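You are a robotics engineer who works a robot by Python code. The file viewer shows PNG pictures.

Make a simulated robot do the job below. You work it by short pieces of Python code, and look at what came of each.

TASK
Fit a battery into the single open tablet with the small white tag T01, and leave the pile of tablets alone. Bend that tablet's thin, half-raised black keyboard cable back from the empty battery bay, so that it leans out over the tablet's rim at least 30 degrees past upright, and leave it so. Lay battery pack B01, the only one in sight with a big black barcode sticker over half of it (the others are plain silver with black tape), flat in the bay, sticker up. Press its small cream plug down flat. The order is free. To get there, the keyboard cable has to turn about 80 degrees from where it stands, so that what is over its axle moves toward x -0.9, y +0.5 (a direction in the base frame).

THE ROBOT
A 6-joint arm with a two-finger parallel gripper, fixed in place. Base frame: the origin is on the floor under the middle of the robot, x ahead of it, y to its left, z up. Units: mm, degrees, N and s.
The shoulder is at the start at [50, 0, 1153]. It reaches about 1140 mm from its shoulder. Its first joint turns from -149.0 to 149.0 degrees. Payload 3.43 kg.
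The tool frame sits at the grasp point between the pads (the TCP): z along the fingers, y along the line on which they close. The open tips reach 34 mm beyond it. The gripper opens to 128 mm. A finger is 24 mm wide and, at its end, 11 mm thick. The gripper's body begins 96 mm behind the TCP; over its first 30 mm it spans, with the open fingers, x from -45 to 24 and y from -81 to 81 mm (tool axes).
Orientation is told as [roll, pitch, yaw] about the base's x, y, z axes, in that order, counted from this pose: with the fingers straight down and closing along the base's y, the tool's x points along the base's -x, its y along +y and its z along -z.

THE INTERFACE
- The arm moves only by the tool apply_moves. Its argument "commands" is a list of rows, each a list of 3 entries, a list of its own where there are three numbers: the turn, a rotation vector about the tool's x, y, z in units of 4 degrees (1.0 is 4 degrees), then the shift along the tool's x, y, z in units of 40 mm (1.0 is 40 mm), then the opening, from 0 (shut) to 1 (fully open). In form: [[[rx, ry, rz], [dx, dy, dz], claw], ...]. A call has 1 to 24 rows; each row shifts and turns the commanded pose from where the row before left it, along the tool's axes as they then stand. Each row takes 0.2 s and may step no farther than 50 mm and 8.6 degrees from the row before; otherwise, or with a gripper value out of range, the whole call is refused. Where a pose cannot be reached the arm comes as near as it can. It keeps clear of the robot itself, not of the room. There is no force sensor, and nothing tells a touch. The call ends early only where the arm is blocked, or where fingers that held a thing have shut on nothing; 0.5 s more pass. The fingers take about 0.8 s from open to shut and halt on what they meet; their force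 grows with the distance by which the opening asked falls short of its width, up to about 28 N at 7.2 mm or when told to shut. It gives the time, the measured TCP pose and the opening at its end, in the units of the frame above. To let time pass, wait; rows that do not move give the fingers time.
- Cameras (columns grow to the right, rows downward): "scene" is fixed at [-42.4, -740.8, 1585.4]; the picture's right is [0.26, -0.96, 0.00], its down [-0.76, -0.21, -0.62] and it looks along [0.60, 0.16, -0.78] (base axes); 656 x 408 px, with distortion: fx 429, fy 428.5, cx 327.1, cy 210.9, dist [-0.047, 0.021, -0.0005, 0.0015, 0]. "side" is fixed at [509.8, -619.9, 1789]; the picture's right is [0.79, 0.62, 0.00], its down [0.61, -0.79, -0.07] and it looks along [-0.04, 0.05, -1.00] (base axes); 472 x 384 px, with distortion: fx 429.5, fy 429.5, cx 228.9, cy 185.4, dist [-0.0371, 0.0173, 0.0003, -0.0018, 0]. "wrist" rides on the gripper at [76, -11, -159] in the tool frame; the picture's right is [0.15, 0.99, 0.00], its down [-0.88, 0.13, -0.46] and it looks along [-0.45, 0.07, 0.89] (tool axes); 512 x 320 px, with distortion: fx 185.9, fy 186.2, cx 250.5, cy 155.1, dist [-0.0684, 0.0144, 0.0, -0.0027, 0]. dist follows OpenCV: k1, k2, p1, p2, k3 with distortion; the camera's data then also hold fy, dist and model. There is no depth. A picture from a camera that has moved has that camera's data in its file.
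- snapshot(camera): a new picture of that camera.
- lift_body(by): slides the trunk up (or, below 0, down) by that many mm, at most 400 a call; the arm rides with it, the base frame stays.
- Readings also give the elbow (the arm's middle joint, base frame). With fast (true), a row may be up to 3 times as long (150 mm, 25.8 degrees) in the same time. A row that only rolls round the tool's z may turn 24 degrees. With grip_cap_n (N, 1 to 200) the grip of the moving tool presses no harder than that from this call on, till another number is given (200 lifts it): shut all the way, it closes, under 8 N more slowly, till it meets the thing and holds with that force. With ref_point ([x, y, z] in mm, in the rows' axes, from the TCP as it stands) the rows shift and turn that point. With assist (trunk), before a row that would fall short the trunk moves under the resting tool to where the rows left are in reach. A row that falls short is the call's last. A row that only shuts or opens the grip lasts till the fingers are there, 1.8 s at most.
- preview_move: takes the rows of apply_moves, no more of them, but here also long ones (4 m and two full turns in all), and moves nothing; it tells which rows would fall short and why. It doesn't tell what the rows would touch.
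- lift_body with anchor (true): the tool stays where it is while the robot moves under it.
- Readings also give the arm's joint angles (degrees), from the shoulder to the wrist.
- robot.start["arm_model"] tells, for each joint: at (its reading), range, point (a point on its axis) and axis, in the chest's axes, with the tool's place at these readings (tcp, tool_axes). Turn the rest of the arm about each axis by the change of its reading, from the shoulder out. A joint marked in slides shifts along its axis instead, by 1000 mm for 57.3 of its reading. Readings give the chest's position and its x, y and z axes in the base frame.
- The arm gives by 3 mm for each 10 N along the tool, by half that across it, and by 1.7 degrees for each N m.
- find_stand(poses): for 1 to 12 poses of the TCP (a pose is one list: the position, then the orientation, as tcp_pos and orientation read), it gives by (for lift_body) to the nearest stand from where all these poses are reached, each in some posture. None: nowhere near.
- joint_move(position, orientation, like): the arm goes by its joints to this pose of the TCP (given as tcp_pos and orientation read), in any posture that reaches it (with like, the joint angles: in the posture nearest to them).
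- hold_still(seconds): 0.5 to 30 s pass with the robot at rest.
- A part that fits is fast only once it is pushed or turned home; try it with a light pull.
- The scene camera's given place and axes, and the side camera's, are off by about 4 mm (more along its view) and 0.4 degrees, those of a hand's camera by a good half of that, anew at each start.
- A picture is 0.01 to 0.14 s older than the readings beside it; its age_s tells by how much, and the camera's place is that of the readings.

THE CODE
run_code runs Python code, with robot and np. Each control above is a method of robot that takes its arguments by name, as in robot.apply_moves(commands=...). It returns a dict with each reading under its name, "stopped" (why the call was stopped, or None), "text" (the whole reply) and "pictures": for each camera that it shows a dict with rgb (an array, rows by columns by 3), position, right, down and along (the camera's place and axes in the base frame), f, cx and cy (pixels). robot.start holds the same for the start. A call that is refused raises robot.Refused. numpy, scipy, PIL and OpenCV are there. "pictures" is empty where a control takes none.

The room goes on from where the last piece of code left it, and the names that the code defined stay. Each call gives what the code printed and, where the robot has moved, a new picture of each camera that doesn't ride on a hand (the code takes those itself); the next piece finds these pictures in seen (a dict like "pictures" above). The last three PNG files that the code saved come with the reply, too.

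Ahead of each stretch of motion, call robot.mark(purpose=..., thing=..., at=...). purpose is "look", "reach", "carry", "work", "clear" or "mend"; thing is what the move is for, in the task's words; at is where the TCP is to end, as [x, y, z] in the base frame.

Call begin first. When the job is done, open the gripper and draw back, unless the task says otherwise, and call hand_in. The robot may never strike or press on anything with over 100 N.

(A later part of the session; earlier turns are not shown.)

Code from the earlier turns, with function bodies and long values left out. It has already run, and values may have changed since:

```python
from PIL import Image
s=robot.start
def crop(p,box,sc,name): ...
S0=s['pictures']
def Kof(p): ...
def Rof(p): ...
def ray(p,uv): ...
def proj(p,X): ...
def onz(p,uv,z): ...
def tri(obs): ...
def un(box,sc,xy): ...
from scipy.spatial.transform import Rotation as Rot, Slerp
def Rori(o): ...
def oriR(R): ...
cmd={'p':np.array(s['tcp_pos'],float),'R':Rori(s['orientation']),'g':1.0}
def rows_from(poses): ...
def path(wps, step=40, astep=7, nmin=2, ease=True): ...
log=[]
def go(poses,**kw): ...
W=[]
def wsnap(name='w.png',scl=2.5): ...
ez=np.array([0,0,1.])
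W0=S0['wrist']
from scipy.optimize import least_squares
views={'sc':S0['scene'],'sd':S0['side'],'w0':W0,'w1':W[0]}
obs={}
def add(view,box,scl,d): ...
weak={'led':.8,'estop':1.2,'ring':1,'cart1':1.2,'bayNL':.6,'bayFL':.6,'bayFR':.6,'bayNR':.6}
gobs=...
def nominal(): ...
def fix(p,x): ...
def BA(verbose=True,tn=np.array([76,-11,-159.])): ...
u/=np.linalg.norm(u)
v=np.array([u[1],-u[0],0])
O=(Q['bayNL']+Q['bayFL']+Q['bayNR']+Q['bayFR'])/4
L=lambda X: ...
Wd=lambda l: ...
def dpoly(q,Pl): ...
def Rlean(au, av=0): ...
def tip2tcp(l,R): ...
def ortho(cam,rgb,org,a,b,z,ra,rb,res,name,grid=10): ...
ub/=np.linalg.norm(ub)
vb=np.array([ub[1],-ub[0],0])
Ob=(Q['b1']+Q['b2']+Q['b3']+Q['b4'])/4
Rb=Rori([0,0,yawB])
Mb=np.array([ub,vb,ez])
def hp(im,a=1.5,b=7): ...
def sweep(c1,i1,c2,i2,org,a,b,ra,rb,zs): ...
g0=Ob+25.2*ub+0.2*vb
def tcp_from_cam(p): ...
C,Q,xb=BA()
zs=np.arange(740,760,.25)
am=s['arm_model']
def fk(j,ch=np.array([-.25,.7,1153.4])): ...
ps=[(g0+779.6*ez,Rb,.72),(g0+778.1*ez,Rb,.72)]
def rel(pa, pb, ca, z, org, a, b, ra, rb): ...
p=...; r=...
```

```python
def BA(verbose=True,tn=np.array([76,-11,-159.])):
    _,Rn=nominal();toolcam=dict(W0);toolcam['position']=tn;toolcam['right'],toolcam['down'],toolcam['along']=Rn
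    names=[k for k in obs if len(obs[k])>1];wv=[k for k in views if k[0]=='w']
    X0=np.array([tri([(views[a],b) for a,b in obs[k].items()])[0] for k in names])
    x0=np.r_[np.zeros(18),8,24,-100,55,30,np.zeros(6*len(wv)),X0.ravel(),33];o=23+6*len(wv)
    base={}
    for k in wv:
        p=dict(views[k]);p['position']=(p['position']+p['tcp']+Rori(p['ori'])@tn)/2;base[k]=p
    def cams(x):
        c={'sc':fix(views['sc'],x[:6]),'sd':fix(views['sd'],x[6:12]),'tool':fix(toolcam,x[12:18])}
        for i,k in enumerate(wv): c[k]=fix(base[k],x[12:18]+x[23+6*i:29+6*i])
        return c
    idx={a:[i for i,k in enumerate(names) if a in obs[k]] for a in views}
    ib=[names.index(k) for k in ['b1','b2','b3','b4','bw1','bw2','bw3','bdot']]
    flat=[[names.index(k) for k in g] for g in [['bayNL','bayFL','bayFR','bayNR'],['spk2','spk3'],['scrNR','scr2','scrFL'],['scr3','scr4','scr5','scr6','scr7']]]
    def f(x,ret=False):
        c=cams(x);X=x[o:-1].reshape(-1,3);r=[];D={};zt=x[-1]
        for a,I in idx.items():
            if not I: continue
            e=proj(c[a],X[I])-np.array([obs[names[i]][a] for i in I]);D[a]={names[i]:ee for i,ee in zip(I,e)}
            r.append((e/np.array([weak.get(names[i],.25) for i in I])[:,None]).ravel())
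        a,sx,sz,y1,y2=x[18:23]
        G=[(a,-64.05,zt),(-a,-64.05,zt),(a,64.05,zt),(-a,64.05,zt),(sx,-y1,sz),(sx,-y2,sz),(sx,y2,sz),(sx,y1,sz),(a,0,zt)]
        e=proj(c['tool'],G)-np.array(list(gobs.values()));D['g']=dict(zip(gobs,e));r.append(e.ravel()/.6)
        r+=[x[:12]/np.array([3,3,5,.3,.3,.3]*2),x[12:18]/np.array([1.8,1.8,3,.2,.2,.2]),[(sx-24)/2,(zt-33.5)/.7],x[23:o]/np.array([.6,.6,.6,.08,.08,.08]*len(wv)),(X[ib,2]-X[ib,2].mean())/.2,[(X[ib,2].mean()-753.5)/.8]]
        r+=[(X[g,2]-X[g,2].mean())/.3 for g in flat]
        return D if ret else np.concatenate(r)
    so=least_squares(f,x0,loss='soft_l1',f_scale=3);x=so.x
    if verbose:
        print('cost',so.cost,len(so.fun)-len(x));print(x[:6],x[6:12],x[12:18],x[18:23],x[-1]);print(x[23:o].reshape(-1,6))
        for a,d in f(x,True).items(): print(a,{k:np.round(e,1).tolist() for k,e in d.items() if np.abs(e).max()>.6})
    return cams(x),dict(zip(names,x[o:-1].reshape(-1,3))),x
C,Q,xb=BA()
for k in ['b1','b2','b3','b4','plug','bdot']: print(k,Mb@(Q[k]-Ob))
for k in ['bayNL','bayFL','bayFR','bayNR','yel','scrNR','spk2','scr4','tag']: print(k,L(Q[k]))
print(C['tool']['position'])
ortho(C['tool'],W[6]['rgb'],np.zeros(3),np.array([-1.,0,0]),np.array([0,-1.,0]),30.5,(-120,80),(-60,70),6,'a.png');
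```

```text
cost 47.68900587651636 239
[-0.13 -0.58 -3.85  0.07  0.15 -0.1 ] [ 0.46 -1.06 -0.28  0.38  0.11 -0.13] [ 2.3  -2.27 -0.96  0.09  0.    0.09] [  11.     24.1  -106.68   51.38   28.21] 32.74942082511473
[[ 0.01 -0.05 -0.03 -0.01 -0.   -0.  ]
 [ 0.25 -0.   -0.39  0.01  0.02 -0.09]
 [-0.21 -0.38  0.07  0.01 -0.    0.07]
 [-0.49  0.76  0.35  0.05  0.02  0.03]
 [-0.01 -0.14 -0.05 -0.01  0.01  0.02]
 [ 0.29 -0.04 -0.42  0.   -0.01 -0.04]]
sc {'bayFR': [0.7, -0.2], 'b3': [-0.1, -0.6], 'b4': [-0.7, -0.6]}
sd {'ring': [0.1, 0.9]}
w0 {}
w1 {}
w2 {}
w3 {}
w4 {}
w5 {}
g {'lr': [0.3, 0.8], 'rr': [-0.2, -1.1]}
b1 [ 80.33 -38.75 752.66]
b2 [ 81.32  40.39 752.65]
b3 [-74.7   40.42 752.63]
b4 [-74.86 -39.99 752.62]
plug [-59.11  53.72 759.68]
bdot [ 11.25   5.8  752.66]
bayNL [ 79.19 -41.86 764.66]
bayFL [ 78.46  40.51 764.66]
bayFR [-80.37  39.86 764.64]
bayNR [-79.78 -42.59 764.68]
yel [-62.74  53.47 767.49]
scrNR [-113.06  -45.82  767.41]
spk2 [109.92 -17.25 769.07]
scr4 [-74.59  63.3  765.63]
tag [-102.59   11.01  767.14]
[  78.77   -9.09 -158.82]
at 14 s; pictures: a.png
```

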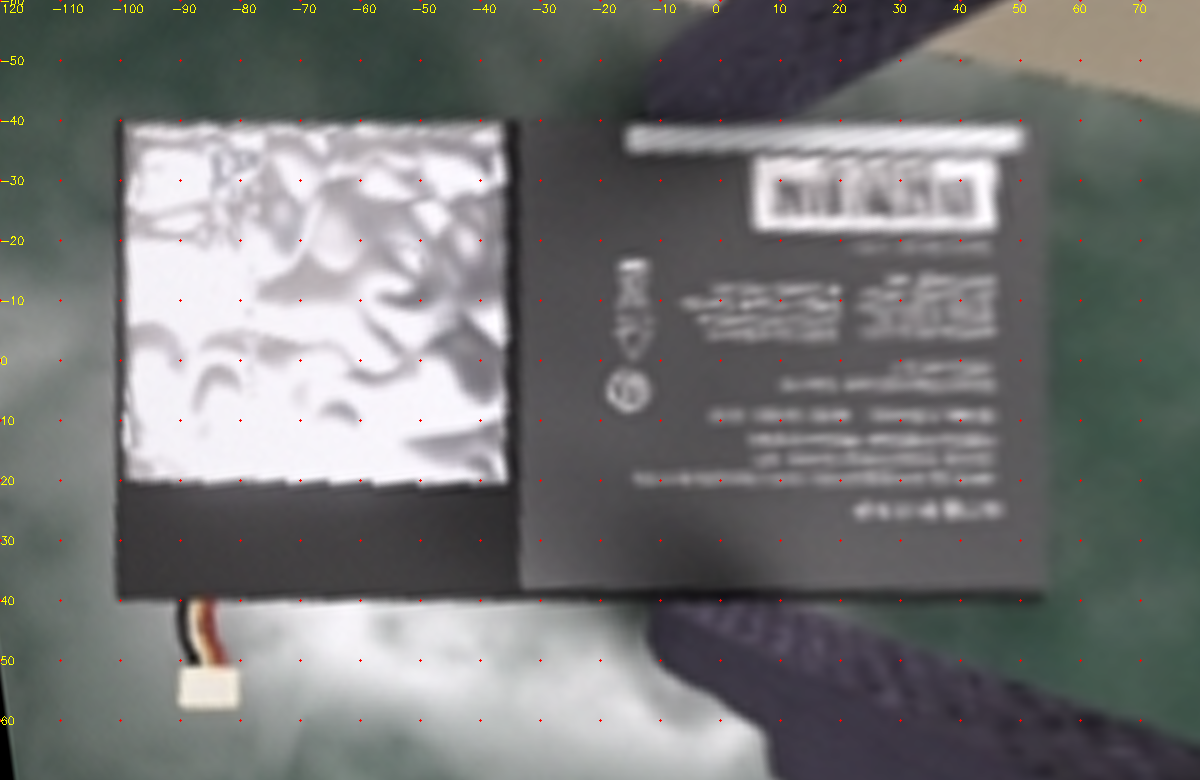

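```python
def Rpl(au,dy=0,av=0): return Rot.from_euler('z',dy,degrees=True).as_matrix()@Rlean(au,av)
Rp=Rpl(-2.0,-.3)
hov=tip2tcp([22.6,-0.9,786],Rp)
dirn=hov-g0;dirn[2]=0;dirn/=np.linalg.norm(dirn)
ps=[(g0+788*ez,Rb,.5)]
sv=dict(cmd);cmd['p']=ps[0][0]
ps+=path([(g0+812*ez+4*dirn,Rb,.5),(g0+862*ez+85*dirn,Rori([0,0,58]),.5),(hov*[1,1,0]-70*dirn+862*ez,Rp,.5),(hov+4*ez,Rp,.5)],step=38)+[(hov,Rp,.5)]
cmd.update(sv)
pv=robot.preview_move(commands=rows_from(ps+[(hov-20*ez,Rp,.5)]))['text'];print(pv,len(ps))
if pv.startswith('every'):
    robot.mark(purpose='carry',thing='battery pack B01',at=(hov-16*ez).tolist())
    r=go(ps);p=wsnap();crop(p,(170,10,330,195),6,'a.png');print(tcp_from_cam(p)[0],fk(r['joint angles']))
```

```text
every row is in reach 19
cmd [ 424.17 -785.34  819.98] [ 0.   -2.   62.14] | got [425.4, -786.4, 819.2] [-0.1, -2.0, 62.1] 80.3 stopped None t 18.5 [64.9, 84.3, 0.0, 20.6, 1.6, -85.4, -127.1]
[ 424.53 -786.19  820.48] [ 425.3  -784.63  820.24]
at 19 s; pictures: scene, side, w.png, a.png
```

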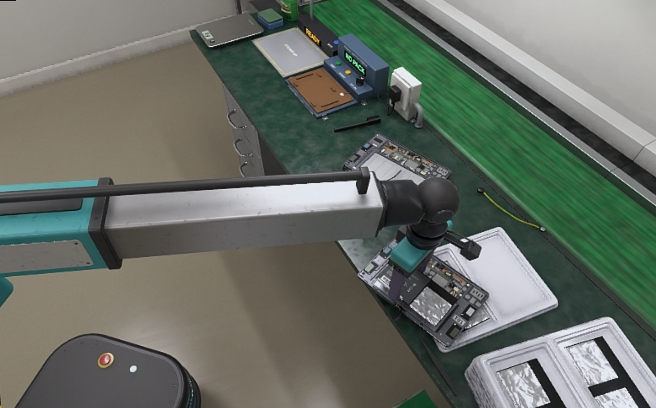

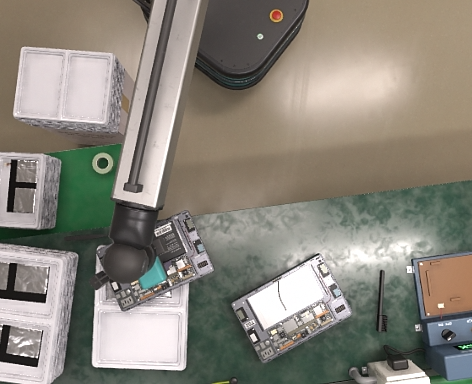

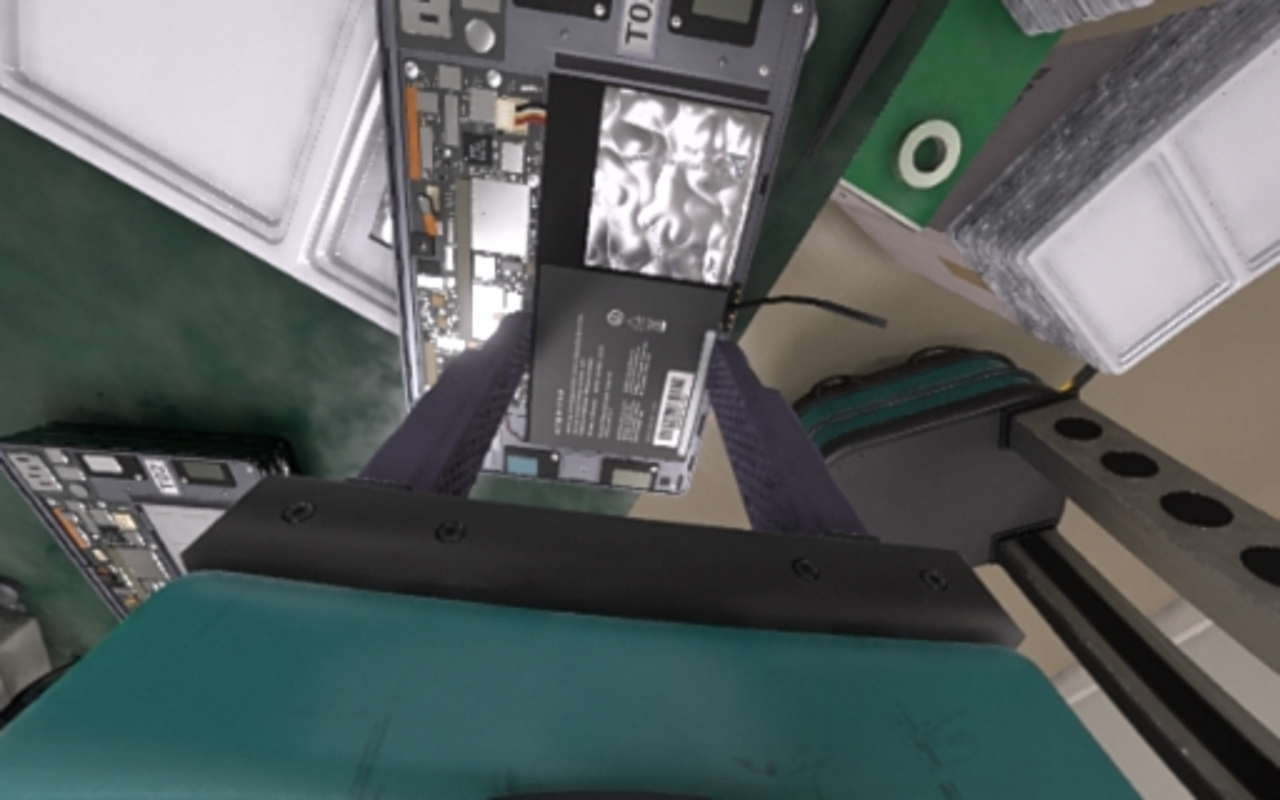

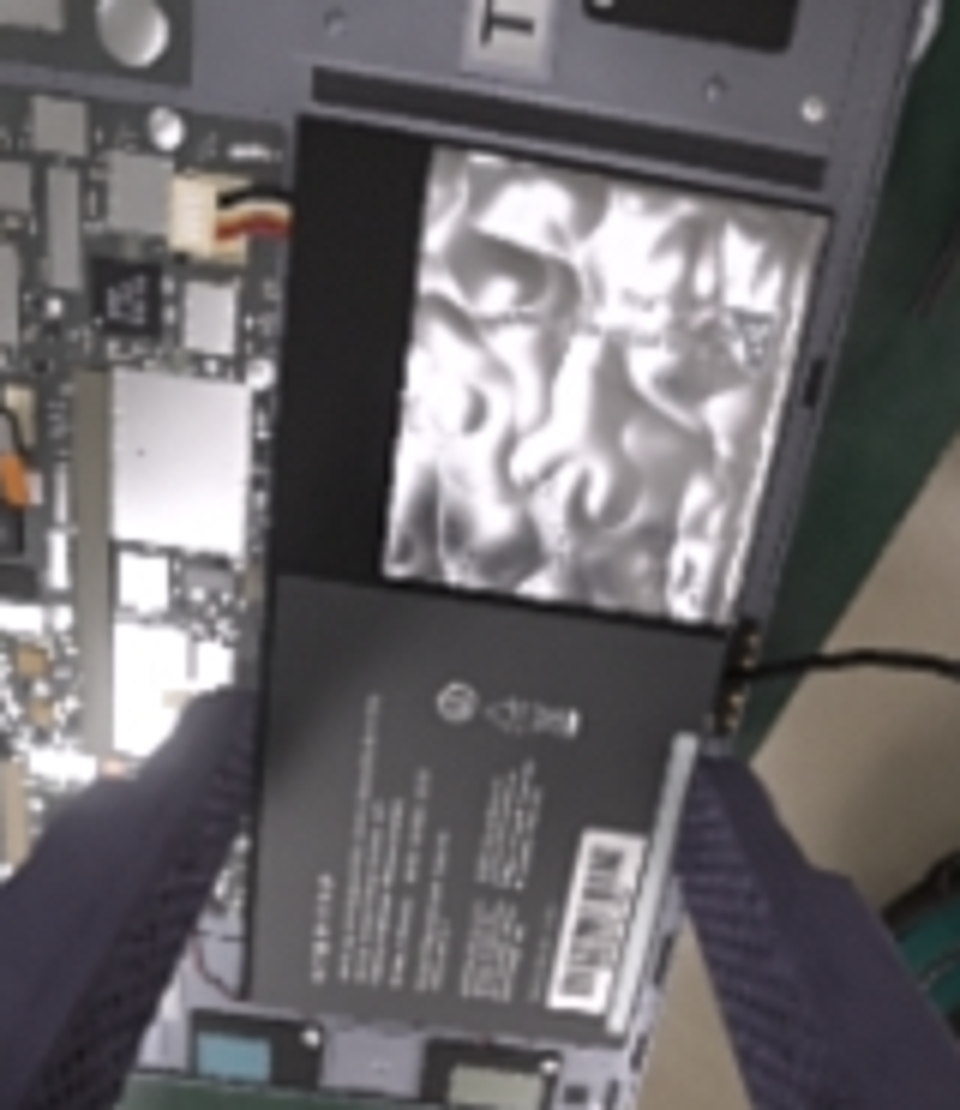

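```python
views['w6']=W[7]
add('w6',(170,10),6,{'scr2':(813,108),'scr4':(166,128),'blue':(234,1054),'h1':(335,21),'h2':(714,88),'st1':(313,67),'st2':(827,160),'bscr':(312,1037)})
add('w3',(110,20),5,{'h1':(250,158),'h2':(514,193),'st1':(240,184),'st2':(599,239)})
add('w2',(170,20),5.5,{'h1':(359,231),'h2':(631,275),'st1':(343,261),'st2':(712,324)})
add('w1',(100,25),7,{'bscr':(547,910)})
add('w6',(0,0),2.5,{'scrNR':(798,8),'scr3':(412,70),'scr8':(676,22),'spk2':(631,478),'ring':(928,153)})
weak.update(h1=.4,h2=.4,st1=.4,st2=.4,bscr=.4)
C,Q,xb=BA()
for k in ['bayNL','bayFL','bayFR','bayNR','yel','scrNR','spk2','scr4','tag','st1','st2','h1','h2']: print(k,L(Q[k]))
def toolpose(cam):
    R=Rof(cam).T@Rof(C['tool']);return cam['position']-R@C['tool']['position'],R
tp,Rt=toolpose(C['w6']);print('tcp',tp,oriR(Rt),'tip',L(tp+34*Rt[:,2]))
bat={k:onz(C['tool'],un((170,20),6,xy),31) for k,xy in {'b1':(623,987),'b2':(243,941),'b3':(299,54),'b4':(834,150)}.items()}
for k,b in bat.items(): print(k,b,L(tp+Rt@b))
print('slip',rel(dict(W[6],position=np.zeros(3)),dict(W[7],position=np.zeros(3)),C['tool'],30.5,np.zeros(3),np.array([-1.,0,0]),np.array([0,-1.,0]),(-30,50),(-38,36)))
ortho(C['w6'],W[7]['rgb'],O,u,v,767,(-110,-50),(-60,70),8,'a.png');ortho(C['w2'],W[1]['rgb'],O,u,v,767,(-110,-50),(-60,70),8,'b.png');ortho(C['w3'],W[2]['rgb'],O,u,v,767,(-110,-50),(-60,70),8,'c.png')
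Image.fromarray(np.hstack([np.array(Image.open(n)) for n in ['a.png','b.png','c.png']])).save('a.png')
ortho(C['w3'],W[2]['rgb'],O,u,v,767,(-10,120),(-60,70),8,'b.png');ortho(C['w1'],W[0]['rgb'],O,u,v,767,(-10,120),(-60,70),8,'c.png');
```

```text
cost 56.48995403692529 268
[-0.02 -0.38 -4.21  0.07  0.15 -0.09] [ 0.41 -1.1  -0.52  0.39  0.11 -0.12] [ 2.34 -2.21 -0.88  0.07  0.04  0.08] [  11.     24.15 -106.73   51.26   28.15] 32.78324832966105
[[ 0.03 -0.06 -0.03 -0.02 -0.01 -0.  ]
 [ 0.26 -0.11 -0.45 -0.01  0.01 -0.08]
 [-0.27 -0.56 -0.06 -0.01 -0.01  0.09]
 [-0.48  0.5   0.25  0.03  0.01  0.05]
 [-0.01 -0.16 -0.08 -0.02  0.01  0.03]
 [ 0.26 -0.09 -0.44 -0.   -0.01 -0.03]
 [ 0.02  0.57  0.35  0.06  0.04 -0.05]]
sc {'bayFR': [0.7, -0.2], 'b3': [-0.1, -0.6], 'b4': [-0.7, -0.6]}
sd {'ring': [0.2, 0.9]}
w0 {}
w1 {}
w2 {}
w3 {'h1': [-0.0, -0.7]}
w4 {}
w5 {}
w6 {}
g {'lr': [0.3, 0.8], 'rr': [-0.1, -1.1]}
bayNL [ 78.95 -41.73 764.44]
bayFL [ 78.26  40.7  764.44]
bayFR [-80.67  40.07 764.42]
bayNR [-80.08 -42.45 764.45]
yel [-63.02  53.69 767.29]
scrNR [-113.38  -45.82  767.44]
spk2 [109.75 -17.01 768.82]
scr4 [-74.84  63.61 765.37]
tag [-102.9    11.18  766.96]
st1 [-86.07  40.47 765.73]
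st2 [-85.64 -42.74 766.61]
h1 [-92.26  37.45 767.22]
h2 [-92.55 -22.47 766.53]
tcp [ 425.19 -785.54  819.88] [-0.01 -2.02 62.1 ] tip [ 22.91   0.1  785.9 ]
b1 [-53.79  39.43  31.  ] [ 76.8  -39.01 790.78]
b2 [-54.08 -39.52  31.  ] [ 76.62  39.94 790.81]
b3 [100.53 -39.77  31.  ] [-77.9   39.27 785.37]
b4 [100.52  40.49  31.  ] [-77.41 -40.98 785.35]
slip [-0.03  0.01  0.04]
at 19 s; pictures: a.png, b.png, c.png
```

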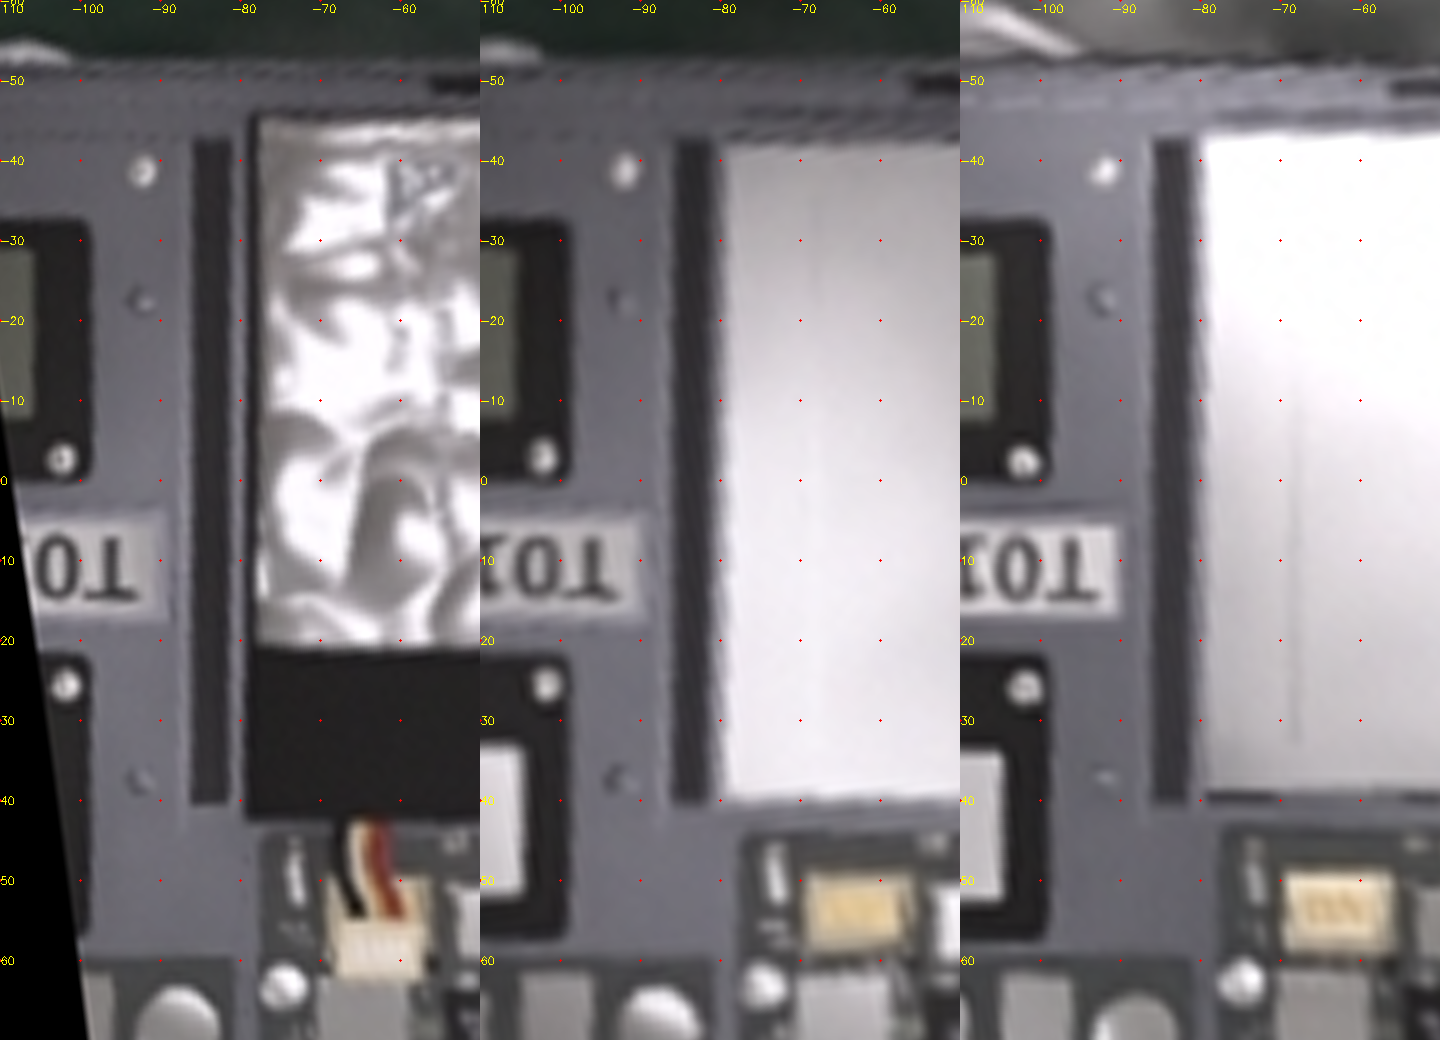

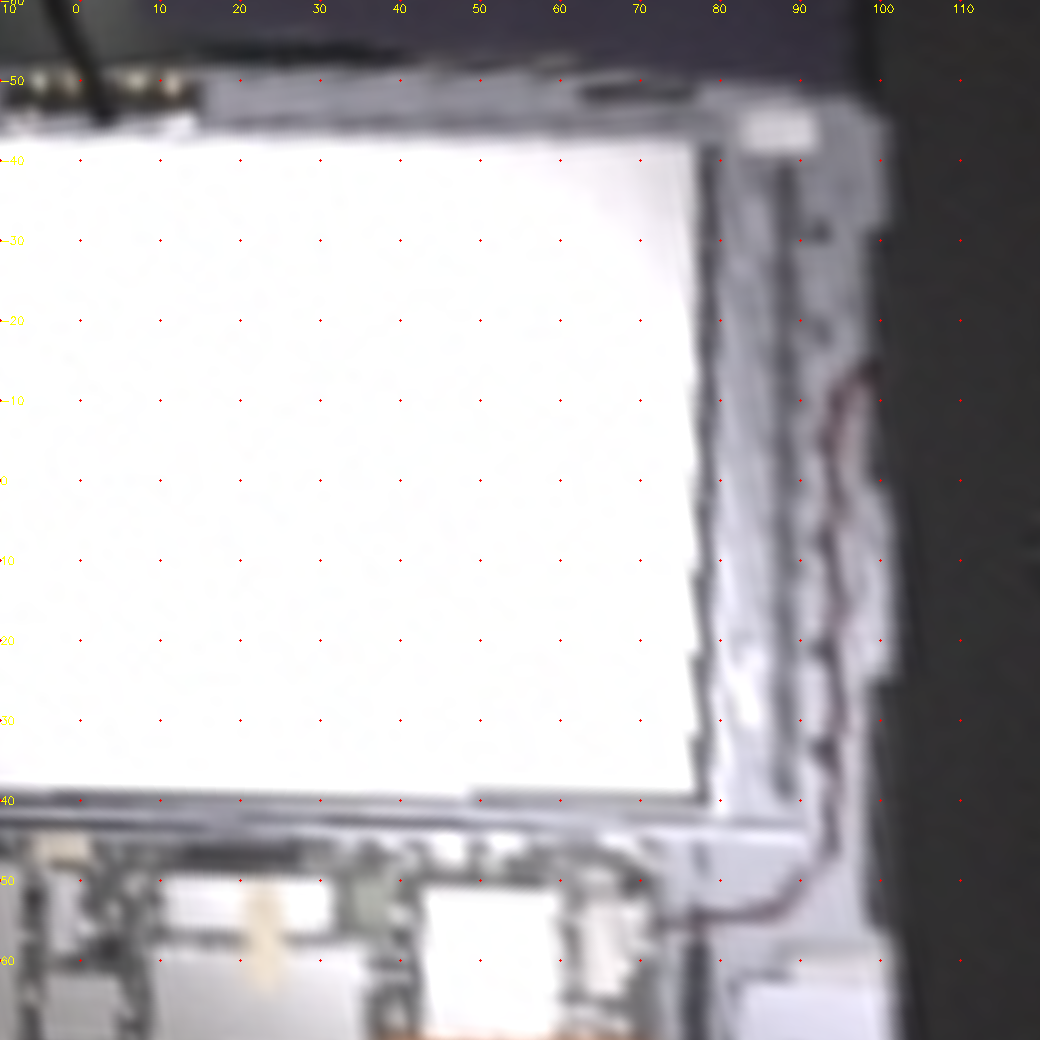

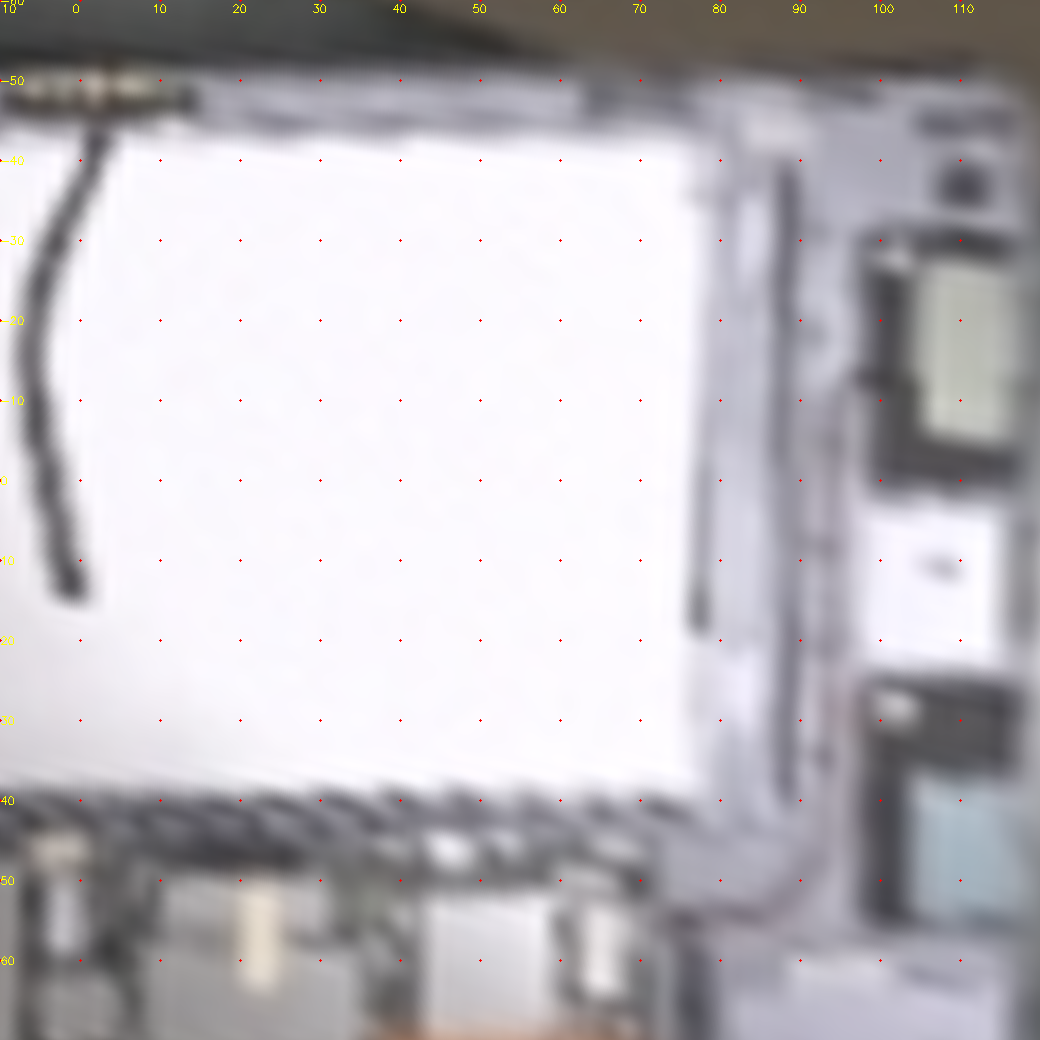

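```python
Rp=Rpl(-3.2,-.05)
tgt=tip2tcp([22.6,-1.5,771],Rp)
ps=path([(tgt,Rp,.5)],step=6)
robot.mark(purpose='carry',thing='battery pack B01',at=tgt.tolist())
r=go(ps);p=wsnap();crop(p,(140,0,330,200),5.5,'a.png');print(tcp_from_cam(p)[0],fk(r['joint angles']))
crop(robot.snapshot(camera='scene')['pictures']['scene'],(345,220,505,360),7,'b.png')
```

```text
cmd [ 423.31 -785.7   804.95] [ 0.   -3.2  62.39] | got [424.8, -784.8, 804.3] [0.2, -3.2, 62.4] 80.3 stopped None t 19.8 [65.2, 83.3, 0.0, 20.9, 2.3, -85.4, -127.8]
[ 424.21 -786.85  804.86] [ 423.59 -784.66  804.59]
at 20 s; pictures: scene, side, w.png, a.png, b.png
```

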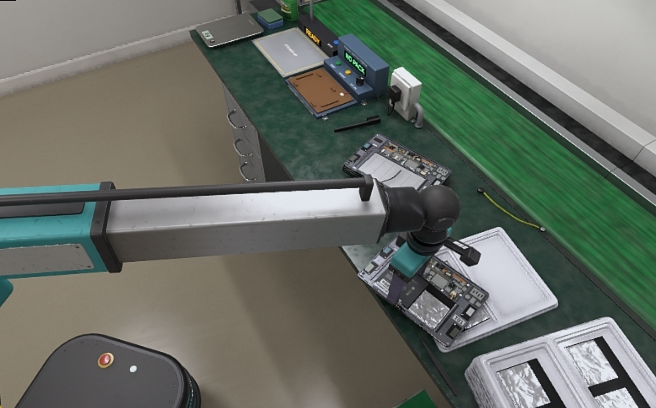

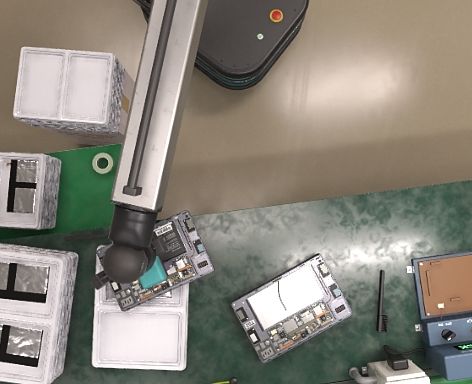

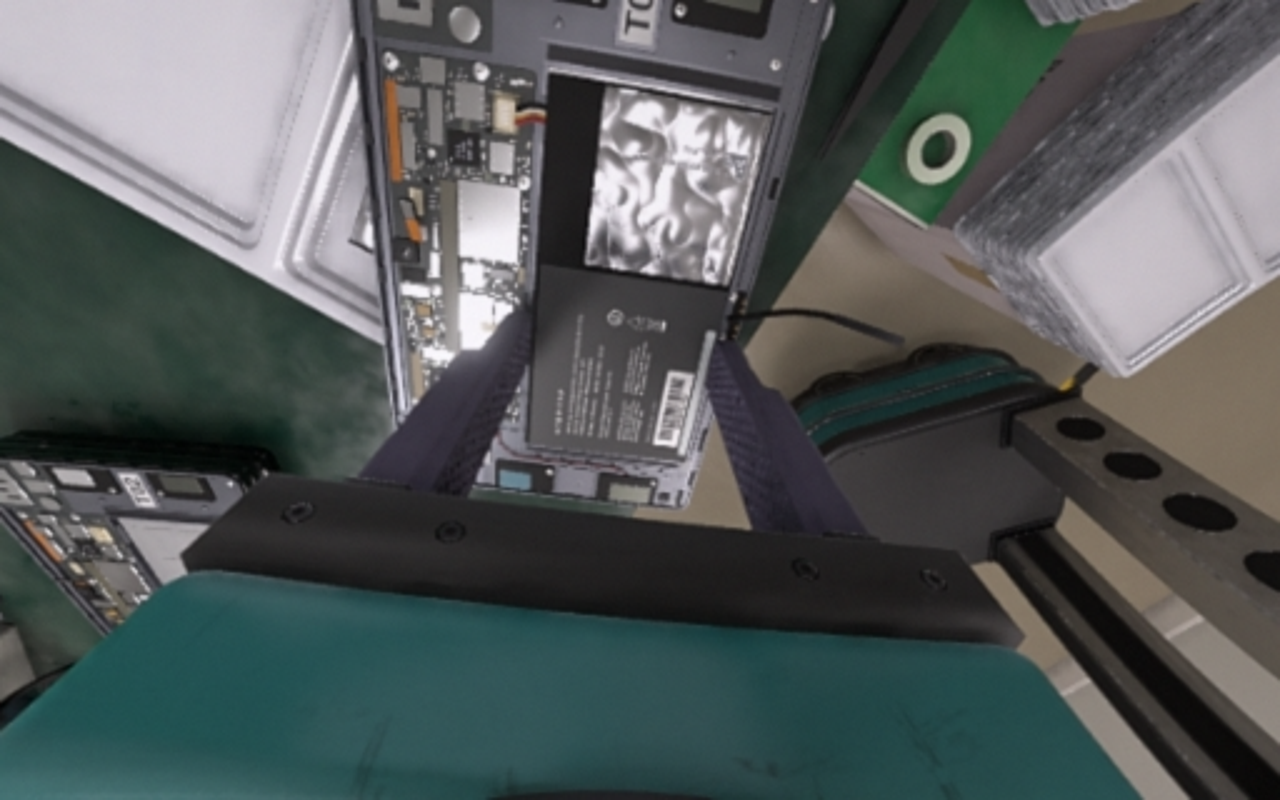

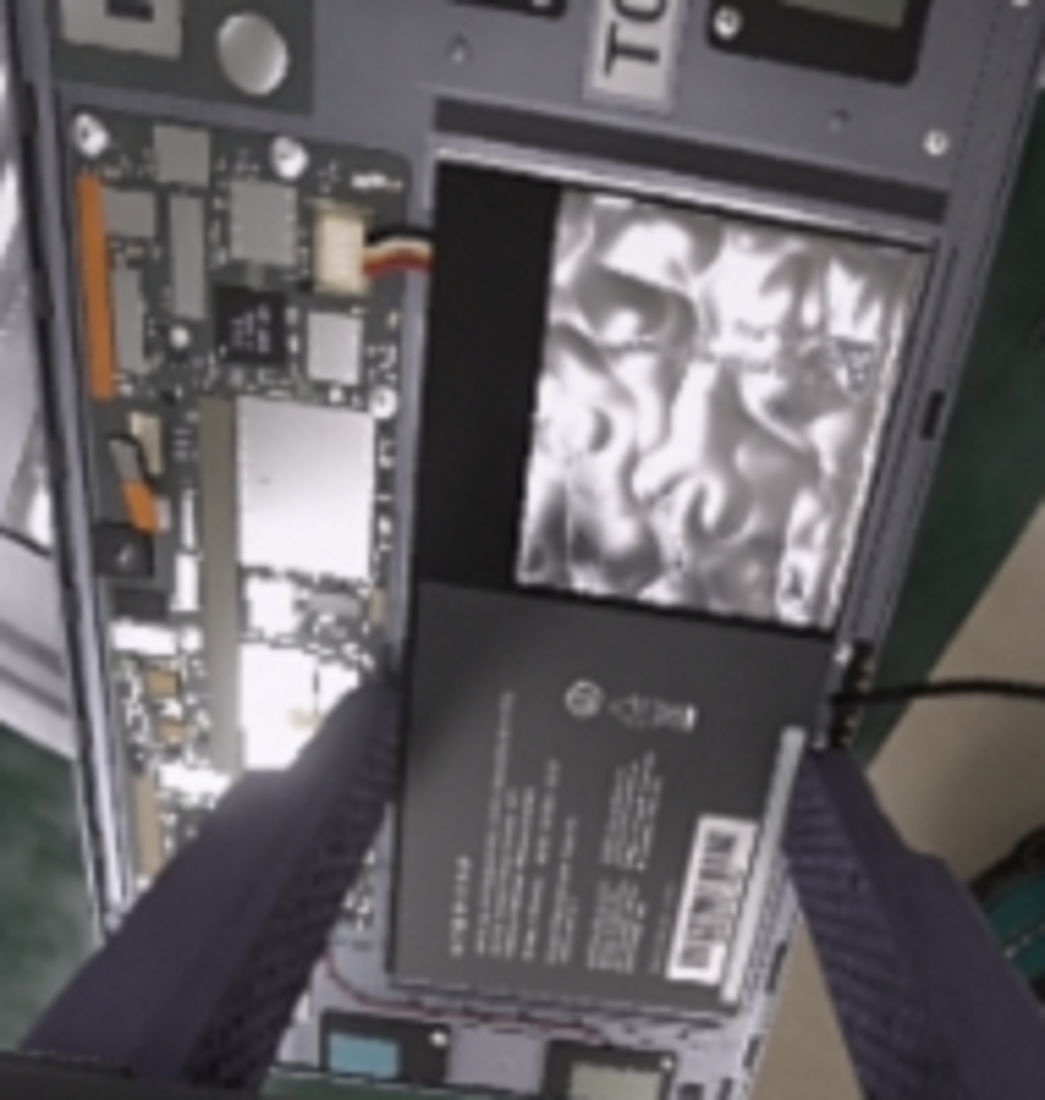

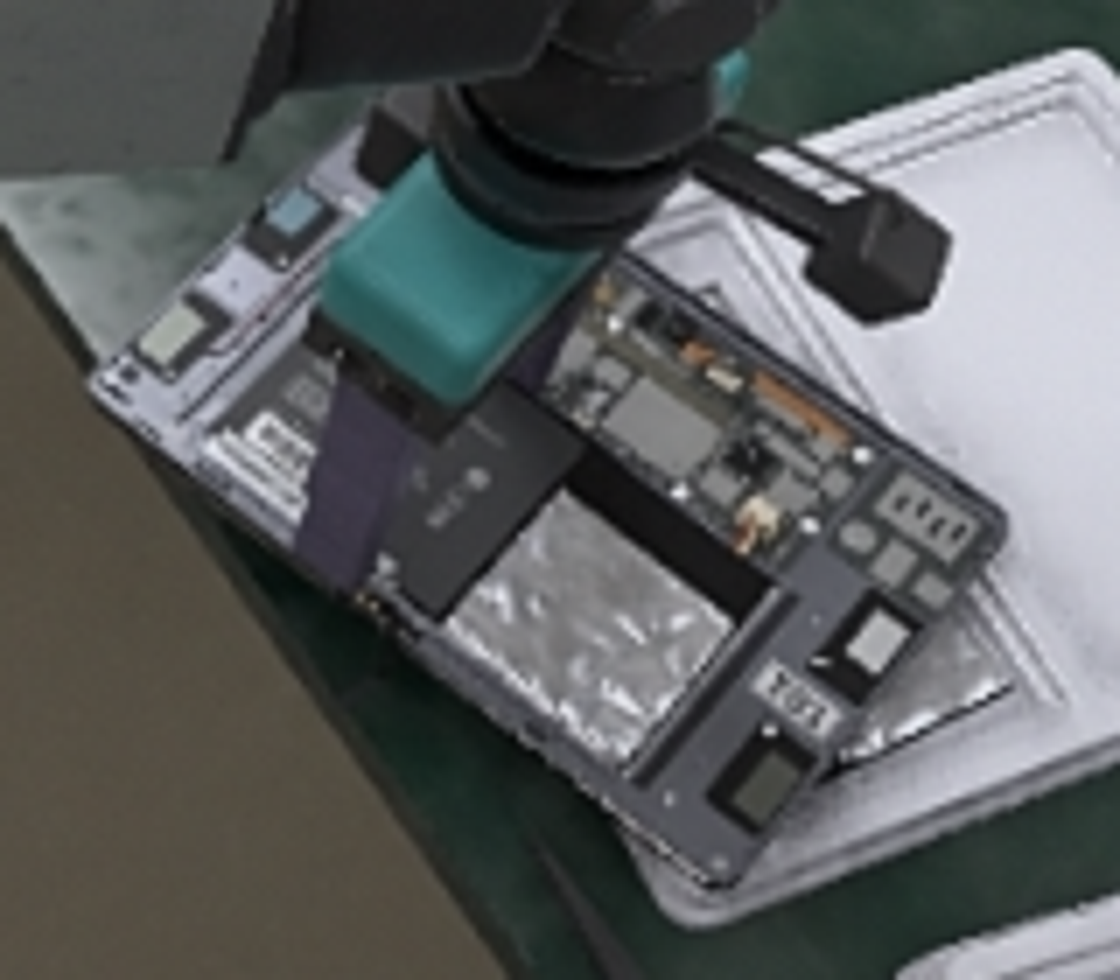

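```python
views['w7']=W[8]
add('w7',(140,0),5.5,{'scr2':(936,142),'scr4':(289,157),'blue':(363,1054),'h1':(459,50),'h2':(839,119),'st1':(437,98),'st2':(947,192),'bscr':(439,1038),'scr3':(90,134),'scr8':(727,21),'scr5':(383,402)})
add('w7',(0,0),2.5,{'spk2':(630,493),'ring':(938,149)})
C,Q,xb=BA(False)
for k in ['bayNL','bayFL','bayFR','bayNR','yel','scrNR','spk2','scr4','tag','st1','st2','h1','h2']: print(k,L(Q[k]))
tp,Rt=toolpose(C['w7']);print('tcp',tp,oriR(Rt),'tip',L(tp+34*Rt[:,2]))
bat={k:onz(C['tool'],un((170,20),6,xy),31) for k,xy in {'b1':(623,987),'b2':(243,941),'b3':(299,54),'b4':(834,150)}.items()}
for k,b in bat.items(): print(k,b,L(tp+Rt@b))
print('slip',rel(dict(W[6],position=np.zeros(3)),dict(W[8],position=np.zeros(3)),C['tool'],30.5,np.zeros(3),np.array([-1.,0,0]),np.array([0,-1.,0]),(-30,50),(-38,36)))
ortho(C['w7'],W[8]['rgb'],O,u,v,767,(-100,-40),(-60,70),8,'a.png');ortho(C['w2'],W[1]['rgb'],O,u,v,767,(-100,-40),(-60,70),8,'b.png')
Image.fromarray(np.hstack([np.array(Image.open(n)) for n in ['a.png','b.png']])).save('a.png')
import os;os.remove('b.png')
```

```text
bayNL [ 78.95 -41.74 764.23]
bayFL [ 78.24  40.72 764.23]
bayFR [-80.73  40.08 764.21]
bayNR [-80.13 -42.47 764.25]
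yel [-63.07  53.71 767.09]
scrNR [-113.45  -45.85  767.21]
spk2 [109.7  -17.14 768.7 ]
scr4 [-74.86  63.64 765.05]
tag [-102.96   11.19  766.76]
st1 [-86.06  40.41 765.64]
st2 [-85.73 -42.73 766.05]
h1 [-92.38  37.32 767.31]
h2 [-92.58 -22.53 766.6 ]
tcp [ 424.58 -785.73  804.87] [ 0.31 -3.14 62.33] tip [ 23.13  -0.54 770.92]
b1 [-53.79  39.43  31.  ] [ 76.74 -39.86 777.07]
b2 [-54.05 -39.5   31.  ] [ 76.87  39.08 776.66]
b3 [100.53 -39.73  31.  ] [-77.47  39.02 768.2 ]
b4 [100.5   40.54  31.  ] [-77.32 -41.25 768.63]
slip [-0.11  0.02  0.16]
at 20 s; pictures: a.png
```

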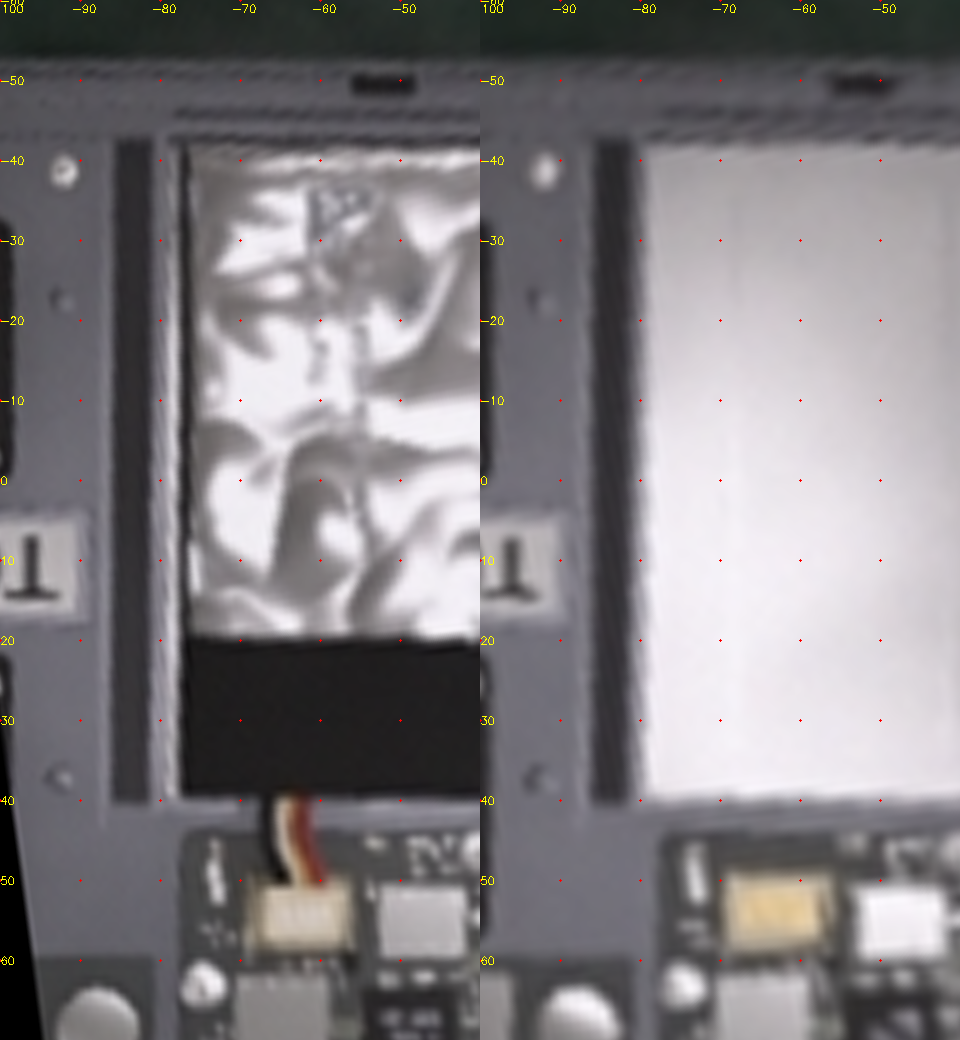

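```python
robot.mark(purpose='clear',thing='battery pack B01',at=tgt.tolist())
r=go([(tgt,Rp,.69)]);p=wsnap();crop(p,(140,0,330,200),5.5,'a.png')
S5=robot.snapshot(camera='scene')['pictures'];crop(S5['scene'],(345,220,505,360),7,'b.png')
ortho(C['w7'],p['rgb'],O,u,v,767,(-100,100),(-60,70),6,'c.png');
```

```text
cmd [ 423.31 -785.7   804.95] [ 0.   -3.2  62.39] | got [424.5, -784.7, 804.1] [0.2, -3.2, 62.4] 88.5 stopped None t 20.6 [65.2, 83.3, 0.0, 20.9, 2.3, -85.4, -127.8]
at 21 s; pictures: scene, side, a.png, b.png, c.png
```

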